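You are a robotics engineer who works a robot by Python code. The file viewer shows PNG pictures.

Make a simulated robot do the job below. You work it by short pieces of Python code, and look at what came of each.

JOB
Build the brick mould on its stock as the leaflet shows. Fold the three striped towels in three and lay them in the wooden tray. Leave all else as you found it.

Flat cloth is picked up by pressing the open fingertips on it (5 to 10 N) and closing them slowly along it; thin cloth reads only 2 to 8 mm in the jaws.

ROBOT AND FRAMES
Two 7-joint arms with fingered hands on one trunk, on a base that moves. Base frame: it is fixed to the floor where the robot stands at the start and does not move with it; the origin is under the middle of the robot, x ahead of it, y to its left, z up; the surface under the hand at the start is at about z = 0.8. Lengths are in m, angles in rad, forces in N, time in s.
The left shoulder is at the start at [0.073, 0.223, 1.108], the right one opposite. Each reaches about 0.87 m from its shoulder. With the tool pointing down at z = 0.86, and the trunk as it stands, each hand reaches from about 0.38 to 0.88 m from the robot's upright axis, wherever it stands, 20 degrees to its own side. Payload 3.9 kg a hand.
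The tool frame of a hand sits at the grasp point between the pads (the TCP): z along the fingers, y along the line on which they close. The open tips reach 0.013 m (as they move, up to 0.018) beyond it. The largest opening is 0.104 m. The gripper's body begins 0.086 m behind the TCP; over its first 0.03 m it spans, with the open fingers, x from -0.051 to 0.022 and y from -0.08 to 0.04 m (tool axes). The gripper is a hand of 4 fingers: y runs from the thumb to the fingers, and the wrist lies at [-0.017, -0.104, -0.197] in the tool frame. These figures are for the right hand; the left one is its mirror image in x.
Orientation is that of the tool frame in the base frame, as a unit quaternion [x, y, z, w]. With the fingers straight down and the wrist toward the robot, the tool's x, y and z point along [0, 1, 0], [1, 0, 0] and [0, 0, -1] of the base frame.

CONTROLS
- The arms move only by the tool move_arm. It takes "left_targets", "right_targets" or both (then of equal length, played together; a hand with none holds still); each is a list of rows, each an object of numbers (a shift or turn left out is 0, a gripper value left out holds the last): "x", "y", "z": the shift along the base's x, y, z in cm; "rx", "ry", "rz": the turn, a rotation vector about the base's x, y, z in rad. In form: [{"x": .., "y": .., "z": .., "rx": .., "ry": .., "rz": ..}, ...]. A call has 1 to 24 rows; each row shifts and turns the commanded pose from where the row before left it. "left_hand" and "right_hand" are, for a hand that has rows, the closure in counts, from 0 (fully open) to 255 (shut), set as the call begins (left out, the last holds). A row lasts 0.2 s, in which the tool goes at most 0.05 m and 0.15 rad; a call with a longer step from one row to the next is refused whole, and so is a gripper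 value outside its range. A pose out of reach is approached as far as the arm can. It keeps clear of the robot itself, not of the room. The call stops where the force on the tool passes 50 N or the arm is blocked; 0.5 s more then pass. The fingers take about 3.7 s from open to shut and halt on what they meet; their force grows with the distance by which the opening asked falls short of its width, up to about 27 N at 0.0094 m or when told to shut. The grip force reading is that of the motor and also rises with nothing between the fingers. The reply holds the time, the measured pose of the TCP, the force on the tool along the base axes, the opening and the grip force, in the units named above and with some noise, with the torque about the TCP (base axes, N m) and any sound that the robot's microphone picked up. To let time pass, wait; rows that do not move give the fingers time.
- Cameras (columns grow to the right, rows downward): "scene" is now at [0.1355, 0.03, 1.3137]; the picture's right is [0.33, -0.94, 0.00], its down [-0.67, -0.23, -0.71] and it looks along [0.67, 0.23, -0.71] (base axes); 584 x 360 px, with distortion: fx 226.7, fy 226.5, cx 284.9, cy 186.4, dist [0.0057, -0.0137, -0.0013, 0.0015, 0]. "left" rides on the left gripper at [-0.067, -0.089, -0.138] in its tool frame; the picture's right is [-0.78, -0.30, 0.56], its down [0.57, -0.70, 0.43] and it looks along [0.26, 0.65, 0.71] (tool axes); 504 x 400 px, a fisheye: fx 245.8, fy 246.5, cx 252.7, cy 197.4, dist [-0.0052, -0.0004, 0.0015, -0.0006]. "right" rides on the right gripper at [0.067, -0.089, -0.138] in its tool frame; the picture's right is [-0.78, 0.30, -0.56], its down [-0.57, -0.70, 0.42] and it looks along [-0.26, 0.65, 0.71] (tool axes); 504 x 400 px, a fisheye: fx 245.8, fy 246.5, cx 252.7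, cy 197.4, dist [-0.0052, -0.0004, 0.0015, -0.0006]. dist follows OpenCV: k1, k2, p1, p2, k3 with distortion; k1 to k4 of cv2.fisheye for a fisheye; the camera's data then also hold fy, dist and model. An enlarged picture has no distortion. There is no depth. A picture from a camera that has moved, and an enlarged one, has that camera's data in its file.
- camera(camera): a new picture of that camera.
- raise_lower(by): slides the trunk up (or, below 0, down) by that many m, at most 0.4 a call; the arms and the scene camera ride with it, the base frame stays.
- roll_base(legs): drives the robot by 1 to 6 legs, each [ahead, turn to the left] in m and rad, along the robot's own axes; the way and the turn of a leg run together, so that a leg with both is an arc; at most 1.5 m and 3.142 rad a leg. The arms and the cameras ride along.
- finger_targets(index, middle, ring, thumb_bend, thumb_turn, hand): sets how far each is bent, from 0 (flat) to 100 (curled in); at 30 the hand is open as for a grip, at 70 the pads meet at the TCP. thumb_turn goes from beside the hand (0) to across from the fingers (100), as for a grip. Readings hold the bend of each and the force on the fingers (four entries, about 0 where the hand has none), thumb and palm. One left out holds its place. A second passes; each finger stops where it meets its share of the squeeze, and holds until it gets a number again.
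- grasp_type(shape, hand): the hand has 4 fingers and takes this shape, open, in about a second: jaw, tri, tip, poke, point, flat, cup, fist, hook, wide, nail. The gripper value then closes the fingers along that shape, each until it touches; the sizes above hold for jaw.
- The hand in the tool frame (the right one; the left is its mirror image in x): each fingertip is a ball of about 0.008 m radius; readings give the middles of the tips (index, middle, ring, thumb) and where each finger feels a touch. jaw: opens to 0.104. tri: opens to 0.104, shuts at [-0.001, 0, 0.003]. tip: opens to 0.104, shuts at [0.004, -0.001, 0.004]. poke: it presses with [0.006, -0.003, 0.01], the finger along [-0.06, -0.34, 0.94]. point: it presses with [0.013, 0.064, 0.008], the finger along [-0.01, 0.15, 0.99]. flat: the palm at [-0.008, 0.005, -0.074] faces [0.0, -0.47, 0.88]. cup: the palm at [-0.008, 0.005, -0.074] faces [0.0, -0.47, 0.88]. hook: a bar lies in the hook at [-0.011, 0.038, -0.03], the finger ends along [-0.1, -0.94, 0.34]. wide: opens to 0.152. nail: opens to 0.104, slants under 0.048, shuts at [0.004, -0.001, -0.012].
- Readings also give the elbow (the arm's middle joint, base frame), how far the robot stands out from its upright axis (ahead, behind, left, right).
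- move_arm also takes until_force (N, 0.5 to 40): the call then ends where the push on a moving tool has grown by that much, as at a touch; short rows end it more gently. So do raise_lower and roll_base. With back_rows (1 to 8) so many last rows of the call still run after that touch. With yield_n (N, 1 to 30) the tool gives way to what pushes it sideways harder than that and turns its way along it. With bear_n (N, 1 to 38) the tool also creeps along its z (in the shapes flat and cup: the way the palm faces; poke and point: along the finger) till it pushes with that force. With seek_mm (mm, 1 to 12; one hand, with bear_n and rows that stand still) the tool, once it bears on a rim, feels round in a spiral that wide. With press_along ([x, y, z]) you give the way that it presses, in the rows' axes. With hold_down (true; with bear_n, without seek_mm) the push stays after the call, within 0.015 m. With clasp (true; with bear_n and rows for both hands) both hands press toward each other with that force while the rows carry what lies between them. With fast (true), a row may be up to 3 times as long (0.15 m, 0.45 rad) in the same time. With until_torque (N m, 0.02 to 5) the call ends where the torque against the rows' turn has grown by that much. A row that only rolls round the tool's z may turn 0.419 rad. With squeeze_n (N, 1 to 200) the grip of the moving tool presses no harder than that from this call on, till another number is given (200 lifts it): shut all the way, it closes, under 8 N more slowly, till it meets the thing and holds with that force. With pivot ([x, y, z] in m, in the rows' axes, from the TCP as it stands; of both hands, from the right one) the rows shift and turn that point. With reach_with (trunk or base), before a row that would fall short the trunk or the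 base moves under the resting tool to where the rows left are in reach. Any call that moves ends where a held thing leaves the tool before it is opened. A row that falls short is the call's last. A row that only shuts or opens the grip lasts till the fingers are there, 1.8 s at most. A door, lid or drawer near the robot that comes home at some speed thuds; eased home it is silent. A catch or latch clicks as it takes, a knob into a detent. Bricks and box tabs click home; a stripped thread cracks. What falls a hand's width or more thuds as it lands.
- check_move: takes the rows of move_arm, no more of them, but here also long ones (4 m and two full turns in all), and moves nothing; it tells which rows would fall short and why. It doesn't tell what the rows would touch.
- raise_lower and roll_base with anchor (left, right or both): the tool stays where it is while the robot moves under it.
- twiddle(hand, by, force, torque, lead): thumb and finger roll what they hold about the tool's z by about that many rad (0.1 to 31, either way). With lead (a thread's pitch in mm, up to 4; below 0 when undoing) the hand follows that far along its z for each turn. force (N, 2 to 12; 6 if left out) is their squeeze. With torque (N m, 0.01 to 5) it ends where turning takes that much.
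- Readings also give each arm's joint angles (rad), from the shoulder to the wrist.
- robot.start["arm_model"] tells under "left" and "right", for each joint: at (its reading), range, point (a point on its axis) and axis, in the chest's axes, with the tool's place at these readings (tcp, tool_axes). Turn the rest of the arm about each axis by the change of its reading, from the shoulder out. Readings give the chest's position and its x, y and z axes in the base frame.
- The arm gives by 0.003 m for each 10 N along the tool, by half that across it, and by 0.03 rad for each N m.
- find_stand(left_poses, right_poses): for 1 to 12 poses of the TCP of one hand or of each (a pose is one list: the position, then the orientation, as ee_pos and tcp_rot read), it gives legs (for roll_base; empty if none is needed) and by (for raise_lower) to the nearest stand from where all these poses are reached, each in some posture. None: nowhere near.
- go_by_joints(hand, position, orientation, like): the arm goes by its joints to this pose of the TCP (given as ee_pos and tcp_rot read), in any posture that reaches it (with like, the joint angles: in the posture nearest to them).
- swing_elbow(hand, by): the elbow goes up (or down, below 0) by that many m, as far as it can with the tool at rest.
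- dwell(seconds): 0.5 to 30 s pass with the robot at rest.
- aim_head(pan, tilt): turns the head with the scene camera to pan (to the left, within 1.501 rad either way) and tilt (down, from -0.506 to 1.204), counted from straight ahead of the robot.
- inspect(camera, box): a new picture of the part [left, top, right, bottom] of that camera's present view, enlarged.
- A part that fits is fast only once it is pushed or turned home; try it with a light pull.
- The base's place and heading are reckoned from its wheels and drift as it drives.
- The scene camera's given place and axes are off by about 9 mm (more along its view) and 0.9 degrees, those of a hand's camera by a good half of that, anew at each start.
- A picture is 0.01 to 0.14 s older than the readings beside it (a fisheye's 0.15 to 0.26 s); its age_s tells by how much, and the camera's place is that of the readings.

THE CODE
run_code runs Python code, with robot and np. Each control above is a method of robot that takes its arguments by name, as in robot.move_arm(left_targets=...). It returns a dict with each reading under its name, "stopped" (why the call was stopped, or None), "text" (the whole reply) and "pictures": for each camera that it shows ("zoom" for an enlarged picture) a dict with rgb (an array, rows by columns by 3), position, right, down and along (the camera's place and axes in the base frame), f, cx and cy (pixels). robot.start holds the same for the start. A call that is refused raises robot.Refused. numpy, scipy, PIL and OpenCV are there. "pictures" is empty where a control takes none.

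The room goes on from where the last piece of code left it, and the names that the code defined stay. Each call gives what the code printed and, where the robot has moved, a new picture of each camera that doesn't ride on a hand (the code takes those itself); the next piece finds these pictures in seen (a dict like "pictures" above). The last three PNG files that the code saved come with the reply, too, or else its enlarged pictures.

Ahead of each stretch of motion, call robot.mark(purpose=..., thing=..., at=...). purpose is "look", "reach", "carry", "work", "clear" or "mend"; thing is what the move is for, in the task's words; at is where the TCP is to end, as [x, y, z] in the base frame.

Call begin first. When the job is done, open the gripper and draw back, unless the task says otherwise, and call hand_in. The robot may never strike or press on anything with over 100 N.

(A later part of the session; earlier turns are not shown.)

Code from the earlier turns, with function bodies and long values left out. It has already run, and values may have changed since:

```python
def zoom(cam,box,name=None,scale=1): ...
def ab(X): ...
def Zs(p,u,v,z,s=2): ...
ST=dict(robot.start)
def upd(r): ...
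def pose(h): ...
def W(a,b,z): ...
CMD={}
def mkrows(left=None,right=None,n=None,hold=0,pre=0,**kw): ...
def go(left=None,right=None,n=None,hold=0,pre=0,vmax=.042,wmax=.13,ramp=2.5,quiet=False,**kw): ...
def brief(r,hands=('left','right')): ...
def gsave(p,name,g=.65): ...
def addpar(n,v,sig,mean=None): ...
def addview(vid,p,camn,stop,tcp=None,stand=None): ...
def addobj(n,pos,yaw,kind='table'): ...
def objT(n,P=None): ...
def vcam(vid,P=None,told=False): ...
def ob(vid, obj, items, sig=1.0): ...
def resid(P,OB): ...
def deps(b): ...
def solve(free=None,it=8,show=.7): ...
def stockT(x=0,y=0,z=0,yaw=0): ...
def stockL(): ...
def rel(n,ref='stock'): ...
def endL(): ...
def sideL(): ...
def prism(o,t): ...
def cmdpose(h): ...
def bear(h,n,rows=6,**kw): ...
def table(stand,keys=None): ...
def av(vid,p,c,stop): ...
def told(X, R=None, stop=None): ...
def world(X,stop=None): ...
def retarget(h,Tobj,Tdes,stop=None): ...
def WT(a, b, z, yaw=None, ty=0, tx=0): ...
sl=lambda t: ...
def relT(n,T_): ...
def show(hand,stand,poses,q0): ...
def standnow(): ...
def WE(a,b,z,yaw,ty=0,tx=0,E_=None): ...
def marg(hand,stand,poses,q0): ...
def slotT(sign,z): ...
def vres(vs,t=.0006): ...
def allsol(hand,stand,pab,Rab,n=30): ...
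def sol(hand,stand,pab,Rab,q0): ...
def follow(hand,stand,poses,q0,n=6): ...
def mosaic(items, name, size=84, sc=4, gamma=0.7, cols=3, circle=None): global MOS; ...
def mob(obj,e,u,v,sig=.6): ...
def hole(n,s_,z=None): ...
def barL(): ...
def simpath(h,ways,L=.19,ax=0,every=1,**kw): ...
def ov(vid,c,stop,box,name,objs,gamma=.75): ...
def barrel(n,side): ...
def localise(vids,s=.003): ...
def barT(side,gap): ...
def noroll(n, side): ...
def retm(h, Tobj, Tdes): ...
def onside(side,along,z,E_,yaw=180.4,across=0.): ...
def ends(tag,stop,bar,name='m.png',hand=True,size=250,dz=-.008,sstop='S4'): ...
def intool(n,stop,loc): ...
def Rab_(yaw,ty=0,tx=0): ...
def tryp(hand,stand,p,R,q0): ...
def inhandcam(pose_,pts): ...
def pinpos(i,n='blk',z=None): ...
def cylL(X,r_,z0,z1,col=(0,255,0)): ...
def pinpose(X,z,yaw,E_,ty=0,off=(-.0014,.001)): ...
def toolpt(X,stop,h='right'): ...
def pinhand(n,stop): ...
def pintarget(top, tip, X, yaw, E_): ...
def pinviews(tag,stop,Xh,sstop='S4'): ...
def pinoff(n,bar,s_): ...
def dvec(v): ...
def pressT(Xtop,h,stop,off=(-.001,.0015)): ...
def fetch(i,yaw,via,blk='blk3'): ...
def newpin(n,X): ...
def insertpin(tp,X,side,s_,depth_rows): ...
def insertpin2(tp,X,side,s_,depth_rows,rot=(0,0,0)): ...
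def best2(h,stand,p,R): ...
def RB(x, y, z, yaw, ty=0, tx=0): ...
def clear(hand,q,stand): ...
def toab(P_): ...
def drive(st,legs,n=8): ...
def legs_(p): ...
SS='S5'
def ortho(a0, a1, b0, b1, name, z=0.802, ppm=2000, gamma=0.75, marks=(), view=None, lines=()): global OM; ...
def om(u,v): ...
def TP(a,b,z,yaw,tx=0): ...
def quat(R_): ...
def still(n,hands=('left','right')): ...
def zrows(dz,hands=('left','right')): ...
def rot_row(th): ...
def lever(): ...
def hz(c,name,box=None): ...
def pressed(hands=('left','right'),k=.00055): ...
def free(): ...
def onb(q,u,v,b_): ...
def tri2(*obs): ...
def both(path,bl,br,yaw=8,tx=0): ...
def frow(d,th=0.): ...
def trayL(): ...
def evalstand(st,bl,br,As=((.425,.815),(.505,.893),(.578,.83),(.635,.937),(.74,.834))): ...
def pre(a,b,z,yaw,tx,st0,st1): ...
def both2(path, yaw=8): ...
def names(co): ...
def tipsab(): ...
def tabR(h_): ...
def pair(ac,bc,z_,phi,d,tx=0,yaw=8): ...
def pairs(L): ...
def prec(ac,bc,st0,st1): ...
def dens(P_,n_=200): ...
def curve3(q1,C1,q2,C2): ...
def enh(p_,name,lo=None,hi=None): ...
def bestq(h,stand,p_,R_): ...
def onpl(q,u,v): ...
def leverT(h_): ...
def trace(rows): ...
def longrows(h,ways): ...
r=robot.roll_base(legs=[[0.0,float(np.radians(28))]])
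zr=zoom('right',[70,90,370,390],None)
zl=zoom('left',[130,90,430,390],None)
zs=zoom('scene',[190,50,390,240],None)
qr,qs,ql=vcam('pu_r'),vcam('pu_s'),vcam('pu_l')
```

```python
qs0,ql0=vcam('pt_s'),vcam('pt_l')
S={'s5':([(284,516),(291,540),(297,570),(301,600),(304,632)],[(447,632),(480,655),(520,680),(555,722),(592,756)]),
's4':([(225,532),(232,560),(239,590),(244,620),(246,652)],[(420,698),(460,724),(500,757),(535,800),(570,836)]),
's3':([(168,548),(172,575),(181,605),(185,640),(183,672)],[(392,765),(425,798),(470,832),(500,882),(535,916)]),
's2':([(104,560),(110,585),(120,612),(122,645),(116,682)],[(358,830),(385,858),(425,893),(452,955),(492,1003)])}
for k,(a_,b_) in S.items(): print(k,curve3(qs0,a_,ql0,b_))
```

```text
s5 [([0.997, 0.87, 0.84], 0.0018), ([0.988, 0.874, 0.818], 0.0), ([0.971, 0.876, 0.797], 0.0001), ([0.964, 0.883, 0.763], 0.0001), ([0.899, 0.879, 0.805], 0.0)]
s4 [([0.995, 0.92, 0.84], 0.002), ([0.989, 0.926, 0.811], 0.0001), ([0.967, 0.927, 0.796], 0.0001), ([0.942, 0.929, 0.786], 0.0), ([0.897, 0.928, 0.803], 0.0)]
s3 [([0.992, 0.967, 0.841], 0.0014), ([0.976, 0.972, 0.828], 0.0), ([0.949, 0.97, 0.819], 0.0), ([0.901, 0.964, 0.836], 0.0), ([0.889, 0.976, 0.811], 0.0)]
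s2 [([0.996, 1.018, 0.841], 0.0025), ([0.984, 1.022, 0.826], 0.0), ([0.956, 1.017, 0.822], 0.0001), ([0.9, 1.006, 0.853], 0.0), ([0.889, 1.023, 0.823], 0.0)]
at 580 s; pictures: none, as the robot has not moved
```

```python
tl=ab(world(pose('left')[0])); tr=ab(world(pose('right')[0])); print(tl,tr)
BL=tl[1]+0.0055; BR=tr[1]+0.0075
ZL,ZR=-0.004,0.004
pathA=[(0.96,1.12),(1.006,1.106),(1.012,1.087),(0.984,1.072),(0.926,1.023),(0.874,0.973)]
dl=[0.003,0.007,0.008,0.007,0.003,0.0]
pw=dict(left=[TP(a_+d_,BL,z_+ZL,-8) for (a_,z_),d_ in zip(pathA,dl)],right=[TP(a_-0.4*d_,BR,z_+ZR,8) for (a_,z_),d_ in zip(pathA,dl)])
rows=mkrows(vmax=0.018,**pw); print(len(rows['left_targets']))
ck=robot.check_move(**rows)['text']; print(ck.split('\n')[0])
simpath('left',pw['left'],L=0.0,every=3); simpath('right',pw['right'],L=0.0,every=3)
```

```text
[0.9001 1.0549 1.1269] [0.8987 0.8676 1.1265]
21
every row is in reach
rows 10
[0.913 1.057 1.125] leaf 0.598 m 0.58 [0.568 0.121 0.315] e 0.000 [ 0.84  0.8  -0.6   1.86  0.83 -1.42  0.61]
[1.016 1.06  1.097] leaf 0.605 m 0.87 [0.55  0.018 0.31 ] e 0.000 [ 1.14  0.71 -0.9   1.35  0.97 -1.14  0.52]
[0.935 1.06  1.024] leaf 0.599 m 0.78 [0.541 0.099 0.236] e 0.000 [ 0.91  0.92 -0.98  1.73  0.83 -1.05  0.75]
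[0.874 1.06  0.969] leaf 0.598 m 0.60 [0.546 0.16  0.181] e 0.000 [ 0.74  1.01 -1.02  1.92  0.67 -0.99  0.88]
rows 10
[0.911 0.87  1.126] leaf 0.413 m 0.38 [0.232 0.123 0.328] e 0.000 [ 1.    0.67 -0.85  1.9   0.64 -1.63  1.14]
[1.006 0.875 1.103] leaf 0.421 m 0.74 [0.257 0.028 0.316] e 0.000 [ 1.29  0.71 -1.17  1.51  0.87 -1.27  1.13]
[0.929 0.875 1.031] leaf 0.413 m 0.71 [0.245 0.105 0.244] e 0.000 [ 1.17  0.8  -1.3   1.8   0.71 -1.26  1.38]
[0.874 0.875 0.977] leaf 0.413 m 0.59 [0.237 0.16  0.189] e 0.000 [ 1.03  0.8  -1.34  1.93  0.52 -1.3   1.5 ]
at 582 s; pictures: scene
```

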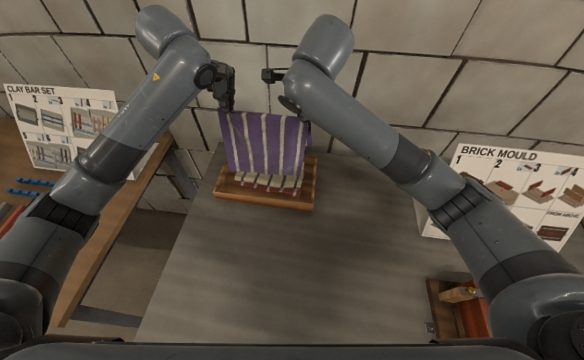

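```python
p1=dict(left=pw['left'][:1]+[TP(1.012,BL,1.102+ZL,-8)],right=pw['right'][:1]+[TP(1.004,BR,1.102+ZR,8)])
robot.mark(purpose='carry',thing='purple striped towel, into the wooden tray',at=[float(v) for v in p1['left'][-1][0]])
r=go(vmax=0.02,**p1)
tipsab()
zr=zoom('right',[70,90,370,390],None); zl=zoom('left',[130,90,430,390],None); zs=zoom('scene',[200,70,350,220],None)
av('pv_r',zr,'right','R50'); av('pv_l',zl,'left','L50'); av('pv_s',zs,'scene',SS)
gsave(zr,'pv_r.png'); gsave(zl,'pv_l.png'); gsave(zs,'pv_s.png')
```

```text
t 583.6 stopped: None
  left pos [0.7549, 1.2744, 1.0976] F [0.1, -1.9, -0.4] M [-0.05, -0.07, 0.02] open 0.0 grip 20.0 ff [0.1, 0.1, 0.0, 0.1, 0.1, 0.0]
  right pos [0.7891, 1.0925, 1.106] F [0.7, 1.7, 1.7] M [-0.02, 0.26, 0.07] open 0.0 grip 19.8 ff [0.0, 0.1, 0.0, 0.0, 0.0, 0.1]
left [[1.0111, 1.0528, 1.0946], [1.0146, 1.0707, 1.0932], [1.0114, 1.0915, 1.1611], [1.0034, 1.063, 1.0943]]
right [[1.0073, 0.8833, 1.1013], [1.0106, 0.8655, 1.103], [1.0042, 0.8456, 1.171], [0.9958, 0.8738, 1.1023]]
at 584 s; pictures: scene, pv_r.png, pv_l.png, pv_s.png
```

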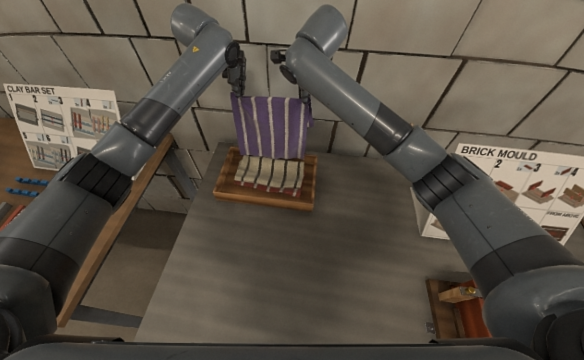

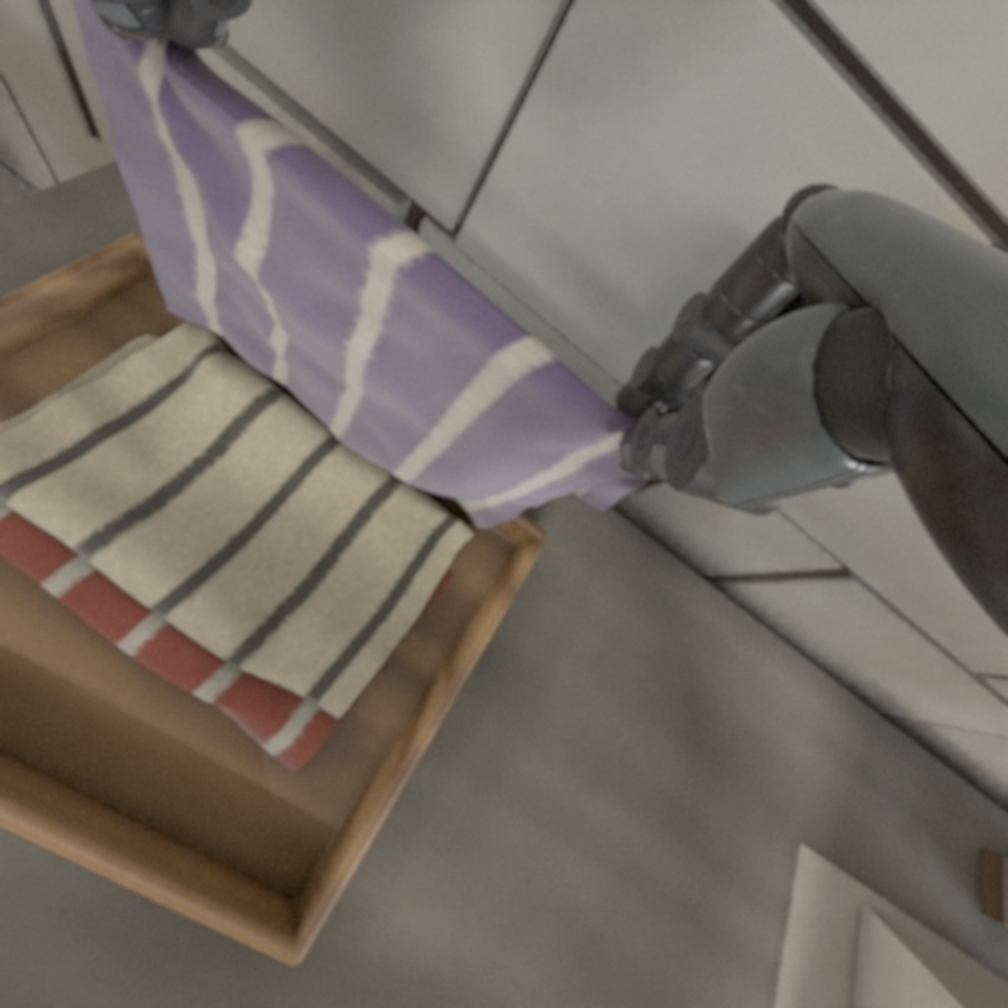

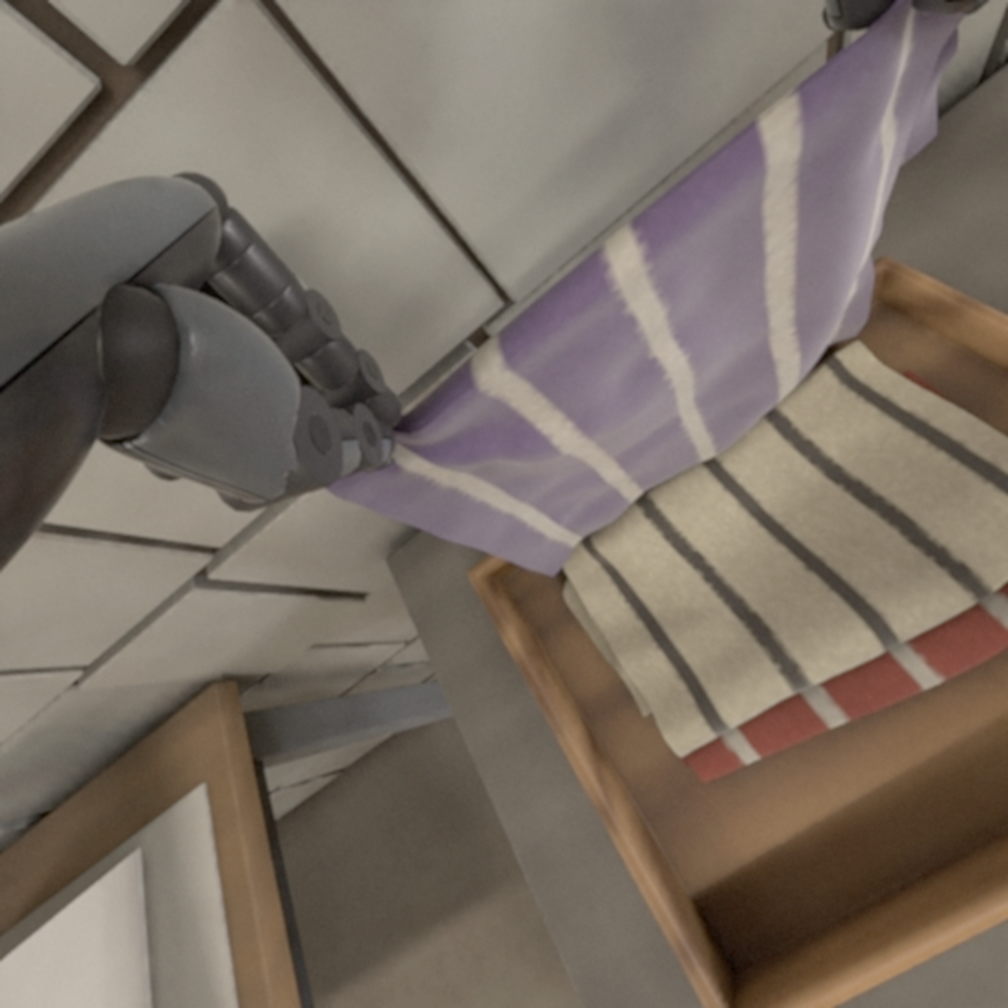

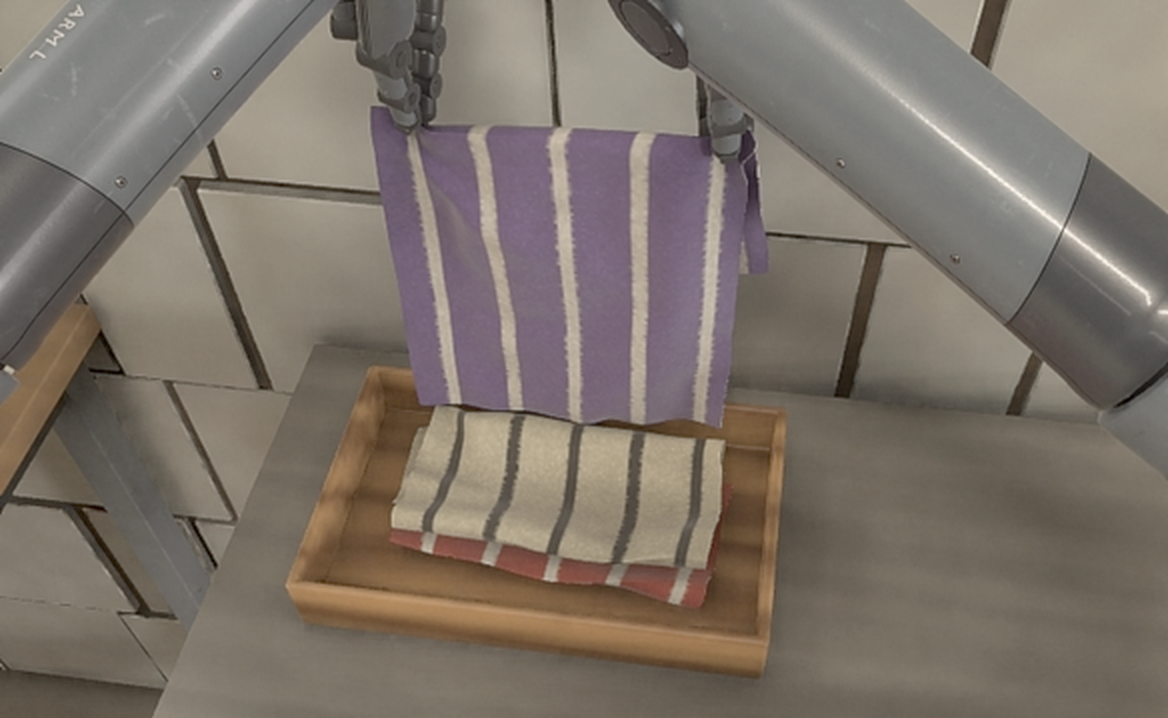

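```python
qr,qs,ql=vcam('pv_r'),vcam('pv_s'),vcam('pv_l')
print('purple hem')
for nm,s_,l_,r_ in (('cL',(421,405),(558,576),(170,314)),('s1',(455,404),(576,543),(217,331)),('s2',(516,409),(636,499),(283,386)),('s3',(575,422),(708,458),(338,434)),('s4',(638,423),(785,396),(402,478)),('cR',(721,428),(858,338),(481,529))):
    print(nm,tri2((qs,*s_),(ql,*l_),(qr,*r_)))
print('yellow far edge')
for nm,s_,l_,r_ in (('s1',(461,413),(585,540),(220,343)),('s2',(517,415),(643,500),(276,391)),('s3',(577,425),(710,462),(333,440)),('s4',(637,433),(772,412),(395,480)),('s5',(700,439),(830,357),(455,513))):
    print(nm,tri2((qs,*s_),(ql,*l_),(qr,*r_)))
print('s3 prof',curve3(ql,[(710,462),(750,505),(800,552),(850,605),(893,648)],qr,[(333,440),(290,487),(250,535),(205,578),(160,612)]))
print('s4 prof',curve3(ql,[(772,412),(820,458),(880,505),(940,555),(983,595)],qr,[(395,480),(355,525),(315,578),(275,625),(235,665)]))
print('s2 prof',curve3(ql,[(643,500),(680,545),(720,590),(765,645),(803,690)],qr,[(276,391),(235,430),(190,472),(135,518),(85,552)]))
```

```text
purple hem
cL (array([0.9951, 1.0936, 0.8447]), np.float64(0.0058))
s1 (array([1.005 , 1.0706, 0.8395]), np.float64(0.0046))
s2 (array([1.003 , 1.0191, 0.8437]), np.float64(0.0031))
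s3 (array([0.9982, 0.9703, 0.8439]), np.float64(0.0041))
s4 (array([0.9966, 0.9181, 0.8565]), np.float64(0.0069))
cR (array([1.0026, 0.8571, 0.8501]), np.float64(0.0032))
yellow far edge
s1 (array([1.0037, 1.0661, 0.8312]), np.float64(0.0041))
s2 (array([0.9993, 1.0178, 0.842 ]), np.float64(0.0033))
s3 (array([0.9952, 0.9698, 0.8429]), np.float64(0.0025))
s4 (array([0.9984, 0.9219, 0.839 ]), np.float64(0.0029))
s5 (array([1.0054, 0.873 , 0.833 ]), np.float64(0.0032))
s3 prof [([0.991, 0.969, 0.857], 0.0001), ([0.965, 0.969, 0.838], 0.0001), ([0.935, 0.966, 0.821], 0.0), ([0.906, 0.967, 0.815], 0.0001), ([0.886, 0.969, 0.835], 0.0007)]
s4 prof [([0.994, 0.923, 0.856], 0.0001), ([0.964, 0.922, 0.841], 0.0001), ([0.933, 0.919, 0.832], 0.0001), ([0.904, 0.919, 0.829], 0.0001), ([0.884, 0.921, 0.83], 0.0001)]
s2 prof [([0.995, 1.014, 0.86], 0.0002), ([0.968, 1.015, 0.842], 0.0), ([0.94, 1.015, 0.834], 0.0001), ([0.91, 1.016, 0.829], 0.0001), ([0.89, 1.016, 0.843], 0.0011)]
at 584 s; pictures: none, as the robot has not moved
```

```python
pathA=[(1.004,1.091),(0.983,1.076),(0.926,1.025),(0.875,0.975)]
dl=[0.005,0.004,0.002,0.0]
pw=dict(left=[TP(a_+d_,BL,z_+ZL,-8) for (a_,z_),d_ in zip(pathA,dl)],right=[TP(a_-0.5*d_,BR+0.001,z_+ZR,8) for (a_,z_),d_ in zip(pathA,dl)])
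robot.mark(purpose='work',thing='purple striped towel, lay the bottom third in the tray',at=[float(v) for v in pw['left'][-1][0]])
r=go(vmax=0.018,**pw)
tipsab()
zr=zoom('right',[50,50,370,370],None); zl=zoom('left',[130,50,450,370],None); zs=zoom('scene',[195,100,345,220],None)
av('pw_r',zr,'right','R50'); av('pw_l',zl,'left','L50'); av('pw_s',zs,'scene',SS)
gsave(zr,'pw_r.png'); gsave(zl,'pw_l.png'); gsave(zs,'pw_s.png')
```

```text
t 586.9 stopped: None
  left pos [0.6213, 1.2433, 0.9711] F [0.1, -1.1, -0.2] M [-0.05, -0.04, 0.01] open 0.0 grip 20.0 ff [0.0, 0.0, 0.0, 0.0, 0.0, 0.0]
  right pos [0.6628, 1.0643, 0.9788] F [0.9, 0.8, 1.4] M [0.01, 0.28, 0.1] open 0.0 grip 19.9 ff [0.1, 0.0, 0.0, 0.0, 0.0, 0.0]
left [[0.874, 1.0531, 0.9681], [0.8774, 1.071, 0.9667], [0.8742, 1.0918, 1.0345], [0.8662, 1.0633, 0.9678]]
right [[0.877, 0.8842, 0.974], [0.8812, 0.8669, 0.9758], [0.8745, 0.8468, 1.0438], [0.8664, 0.8752, 0.9751]]
at 587 s; pictures: scene, pw_r.png, pw_l.png, pw_s.png
```

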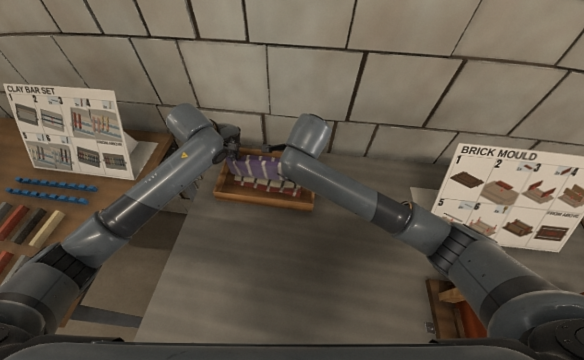

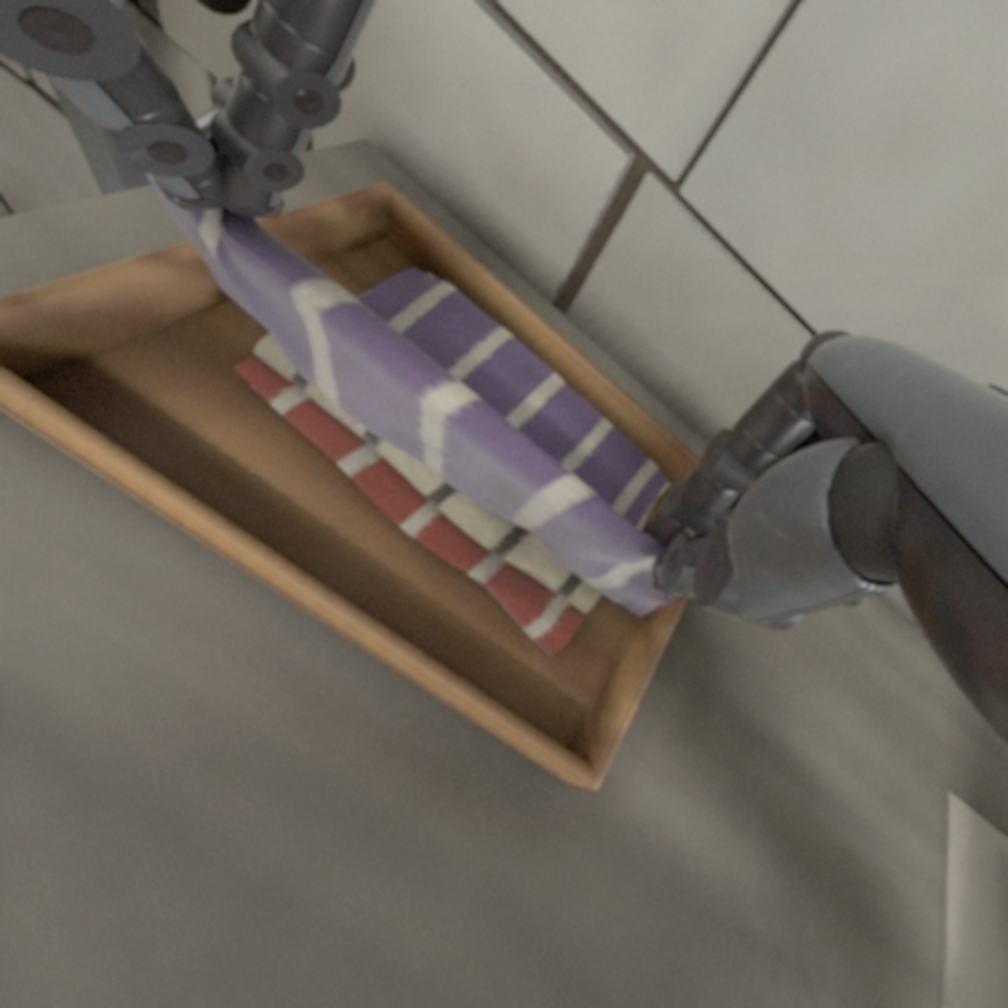

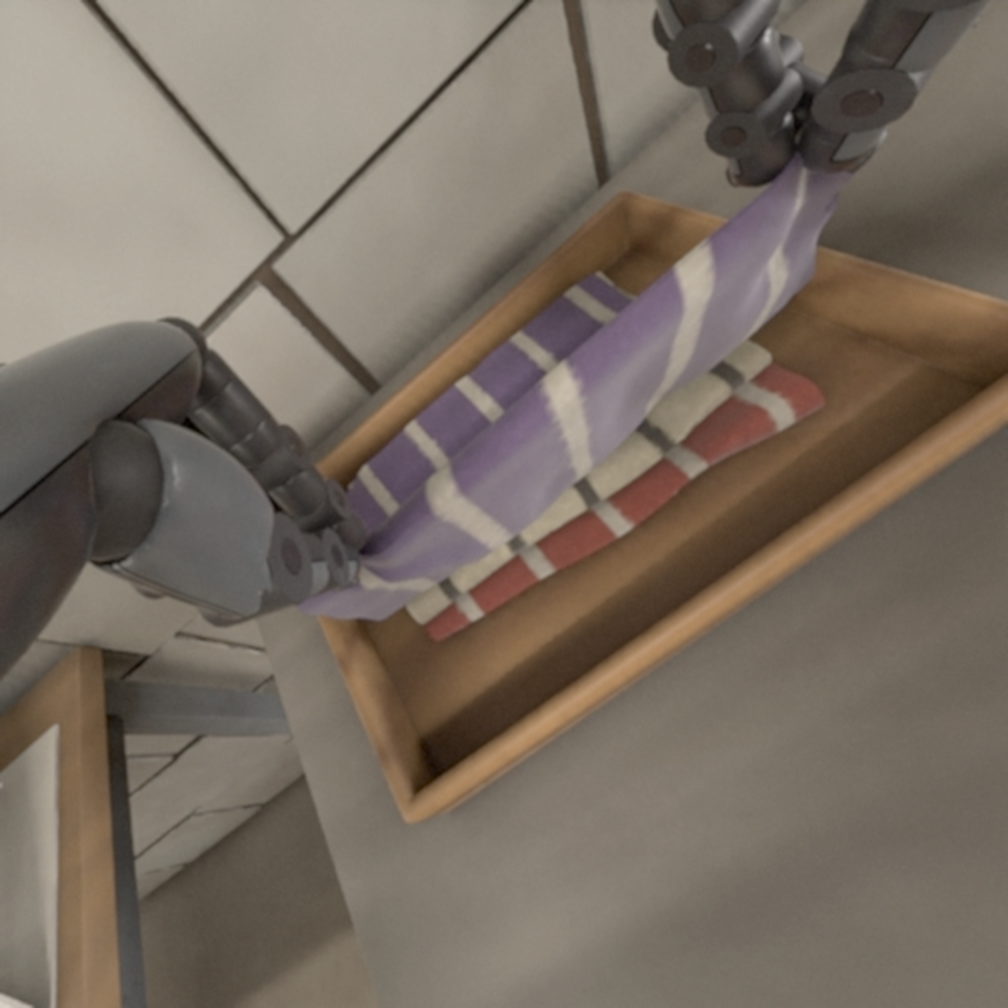

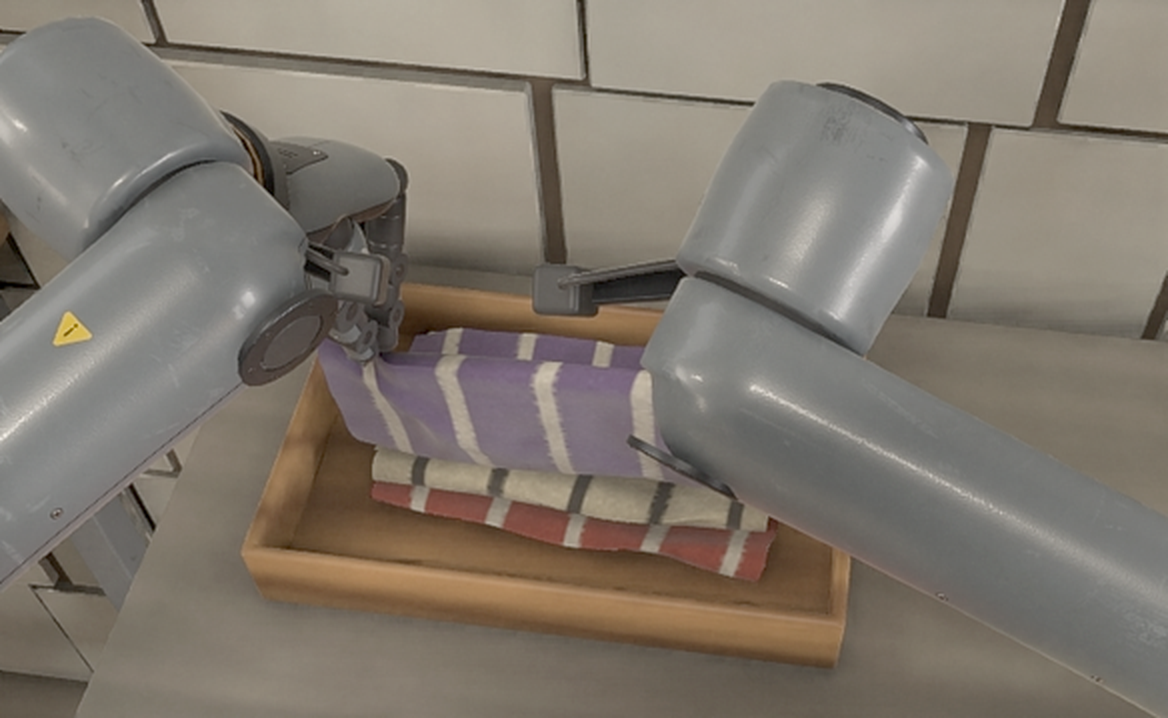

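```python
qr,qs,ql=vcam('pw_r'),vcam('pw_s'),vcam('pw_l')
for nm,s_,l_,r_ in (('s1',(455,329),(362,467),(450,285)),('s2',(528,334),(410,424),(505,330)),('s3',(604,343),(462,380),(557,376))):
    print(nm,tri2((qs,*s_),(ql,*l_),(qr,*r_)))
print('s4',tri2((ql,516,335),(qr,608,421)),'s5',tri2((ql,571,290),(qr,652,462)))
print('low visible s3',tri2((qs,564,473),(ql,583,475),(qr,433,473)),'s2',tri2((qs,482,463),(ql,508,540),(qr,330,400)))
pathB=[(0.878,0.957),(0.906,0.947),(0.946,0.919),(0.972,0.886),(0.981,0.868)]
zl_=[-0.004,-0.004,-0.003,-0.001,0.0]; al_=[0,0,-0.001,-0.002,-0.003]
pw=dict(left=[TP(a_+d_,BL+0.001,z_+e_,-8) for (a_,z_),d_,e_ in zip(pathB,al_,zl_)],right=[TP(a_-d_,BR+0.001,z_-e_,8) for (a_,z_),d_,e_ in zip(pathB,al_,zl_)])
rows=mkrows(vmax=0.018,**pw); print(len(rows['left_targets']))
ck=robot.check_move(**rows)['text']; print(ck.split('\n')[0])
```

```text
s1 (array([0.9935, 1.0649, 0.8482]), np.float64(0.0023))
s2 (array([0.9889, 1.0174, 0.8561]), np.float64(0.002))
s3 (array([0.9913, 0.9715, 0.8527]), np.float64(0.0022))
s4 (array([0.9957, 0.9246, 0.8459]), np.float64(0.0021)) s5 (array([0.9958, 0.8796, 0.8435]), np.float64(0.0019))
low visible s3 (array([0.8753, 0.9709, 0.8761]), np.float64(0.003)) s2 (array([0.8656, 1.0167, 0.8921]), np.float64(0.0061))
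12
every row is in reach
at 590 s; pictures: scene
```

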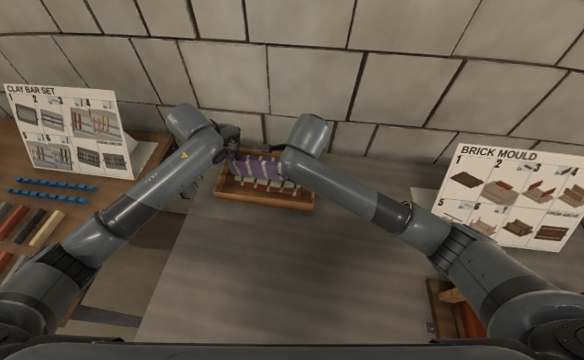

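```python
pathB=[(0.878,0.958),(0.906,0.948),(0.947,0.921),(0.974,0.890),(0.984,0.872)]
pw=dict(left=[TP(a_+d_,BL+0.001,z_+e_,-8) for (a_,z_),d_,e_ in zip(pathB,al_,zl_)],right=[TP(a_-d_,BR+0.001,z_-e_,8) for (a_,z_),d_,e_ in zip(pathB,al_,zl_)])
robot.mark(purpose='work',thing='purple striped towel, last fold in the tray',at=[float(v) for v in pw['left'][-1][0]])
r=go(vmax=0.018,**pw)
tipsab()
zr=zoom('right',[50,50,370,370],None); zl=zoom('left',[130,50,450,370],None); zs=zoom('scene',[195,110,345,220],None)
av('px_r',zr,'right','R50'); av('px_l',zl,'left','L50'); av('px_s',zs,'scene',SS)
gsave(zr,'px_r.png'); gsave(zl,'px_l.png'); gsave(zs,'px_s.png')
```

```text
t 592.4 stopped: None
  left pos [0.7246, 1.2685, 0.8723] F [0.7, -2.6, -0.1] M [-0.02, -0.03, 0.04] open 0.0 grip 20.1 ff [0.1, 0.1, 0.1, 0.0, 0.0, 0.1]
  right pos [0.7718, 1.0896, 0.8721] F [0.1, 2.1, 2.0] M [-0.02, 0.25, 0.06] open 0.0 grip 20.1 ff [0.0, 0.0, 0.1, 0.0, 0.1, 0.0]
left [[0.9803, 1.054, 0.8693], [0.9837, 1.0719, 0.8679], [0.9805, 1.0927, 0.9357], [0.9725, 1.0642, 0.869]]
right [[0.9904, 0.8842, 0.8664], [0.9931, 0.8667, 0.8691], [0.9867, 0.8467, 0.9371], [0.9783, 0.8749, 0.8684]]
at 593 s; pictures: scene, px_r.png, px_l.png, px_s.png
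```

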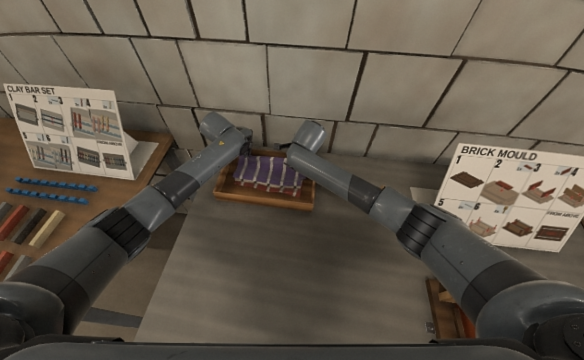

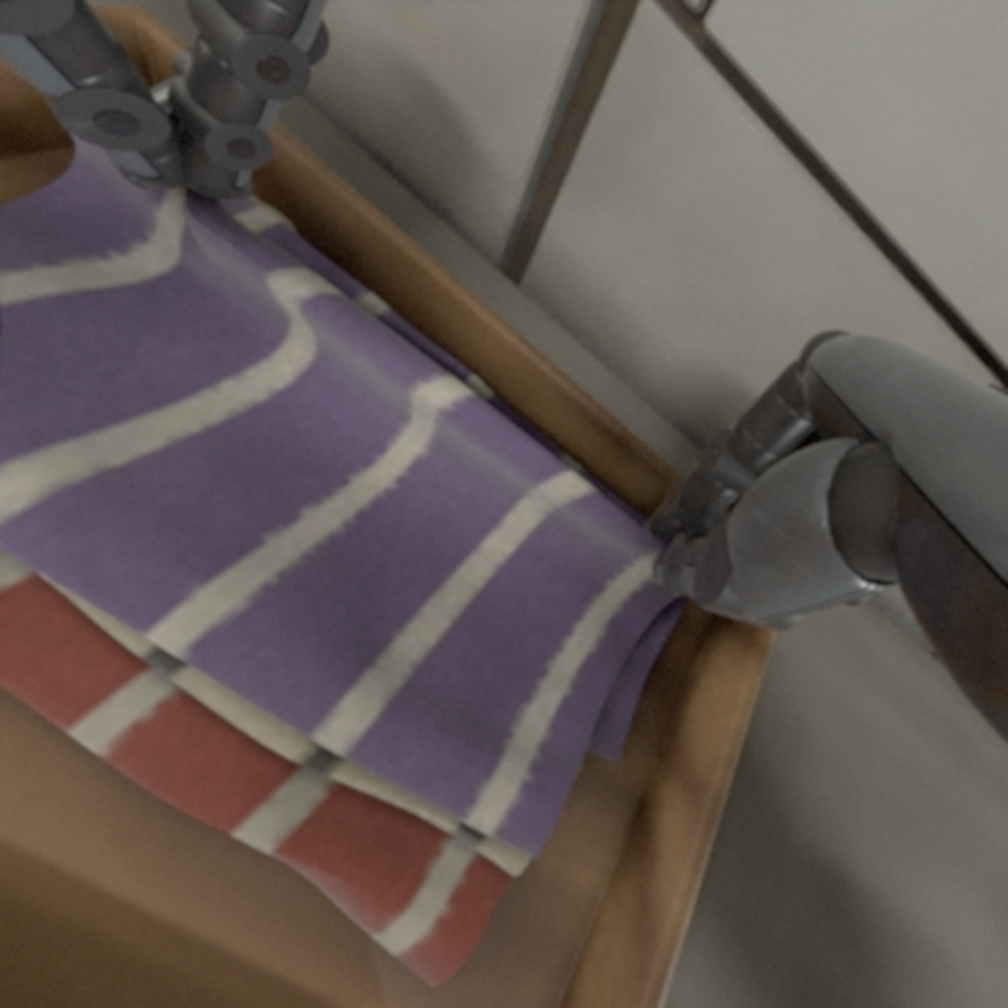

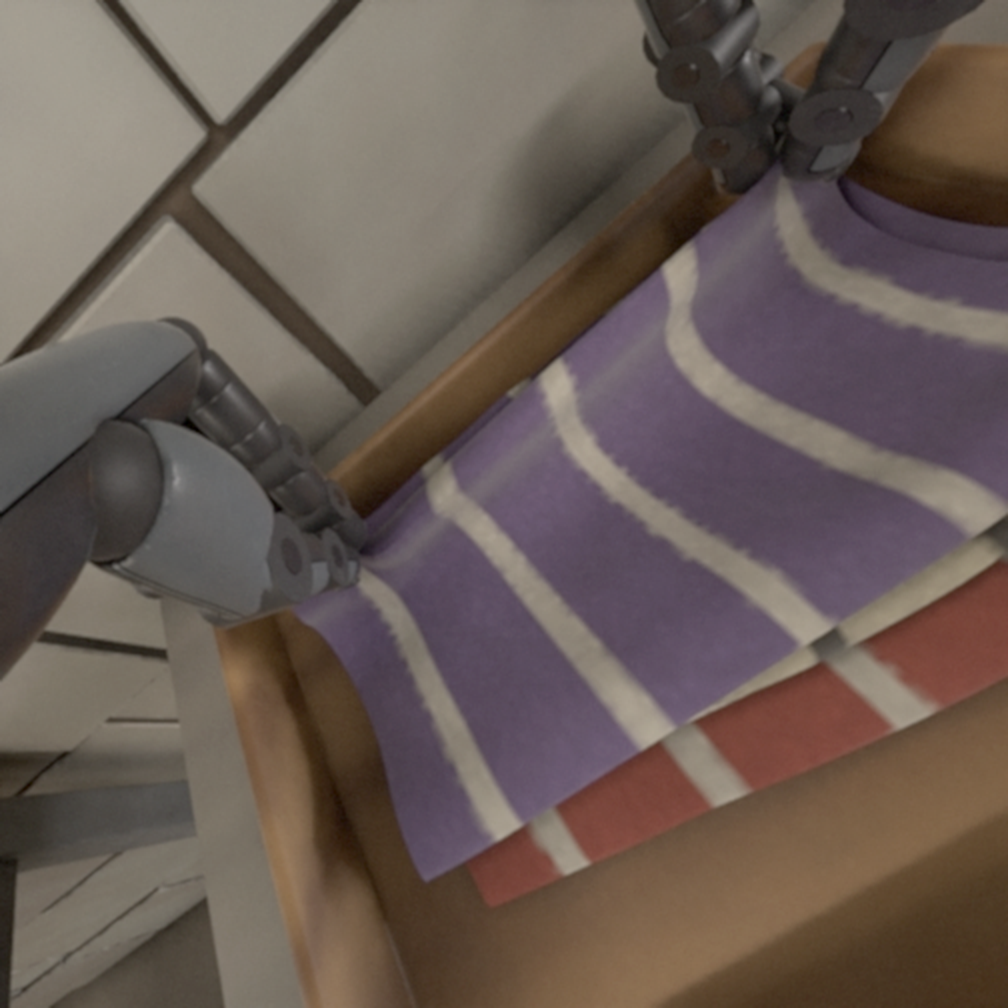

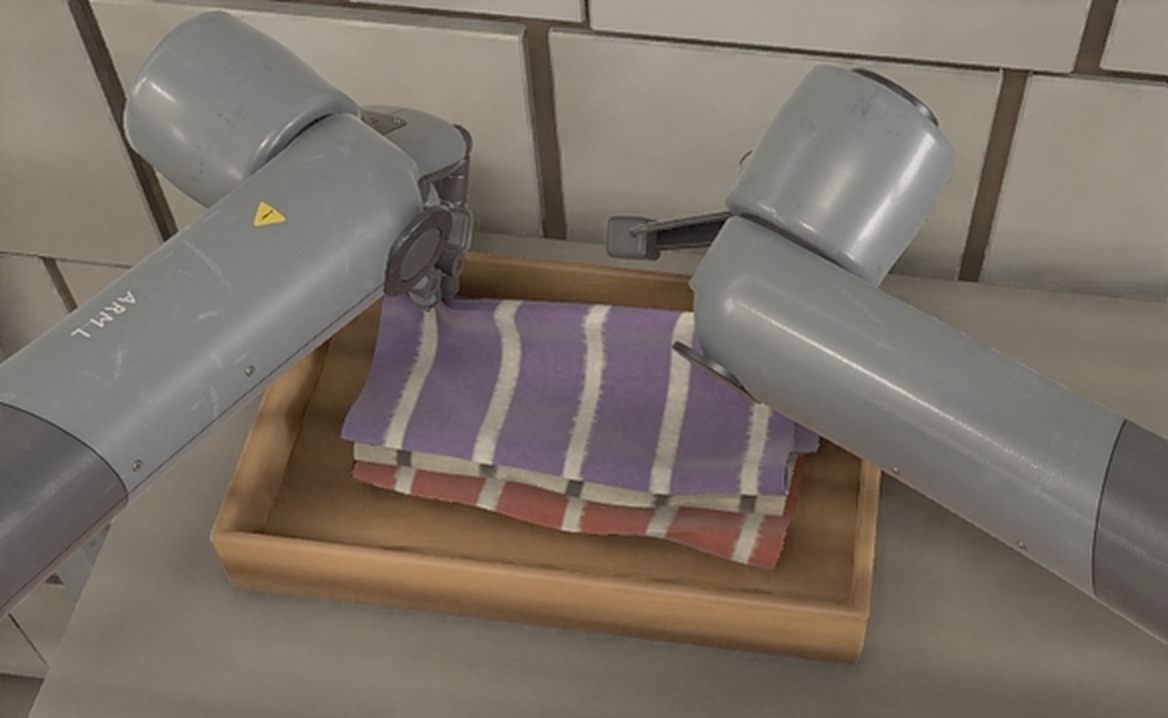

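```python
ZL=ZR=0
ul=[TP(0.982,BL+0.001,0.89,-8),TP(0.975,BL+0.004,0.935,-8)]; ur=[TP(0.987,BR+0.001,0.89,8),TP(0.978,BR-0.002,0.935,8)]
robot.mark(purpose='clear',thing='purple striped towel',at=[float(v) for v in ul[-1][0]])
r=go(left=ul,right=ur,pre=6,vmax=0.02,left_hand=170,right_hand=170)
tipsab()
zr=zoom('right',[70,80,370,380],None); zl=zoom('left',[130,80,430,380],None); zs=zoom('scene',[195,110,345,220],None)
av('py_r',zr,'right','R50'); av('py_l',zl,'left','L50'); av('py_s',zs,'scene',SS)
gsave(zr,'py_r.png'); gsave(zl,'py_l.png'); gsave(zs,'py_s.png')
```

```text
t 596.4 stopped: None
  left pos [0.7176, 1.2705, 0.9352] F [-0.1, 0.1, -0.2] M [-0.02, -0.03, -0.01] open 0.0355 grip 0.1 ff [0.0, 0.0, 0.1, 0.0, 0.0, 0.0]
  right pos [0.7639, 1.0845, 0.9349] F [1.2, -0.4, 1.8] M [-0.02, 0.27, 0.09] open 0.0352 grip 0.0 ff [0.1, 0.0, 0.0, 0.0, 0.1, 0.0]
left [[0.9983, 1.0535, 0.9308], [1.0015, 1.0724, 0.931], [0.9723, 1.0954, 0.9891], [0.949, 1.0687, 0.9326]]
right [[1.0001, 0.886, 0.9303], [1.0037, 0.8662, 0.9309], [0.9754, 0.8425, 0.9888], [0.9512, 0.87, 0.9321]]
at 596 s; pictures: scene, py_r.png, py_l.png, py_s.png
```

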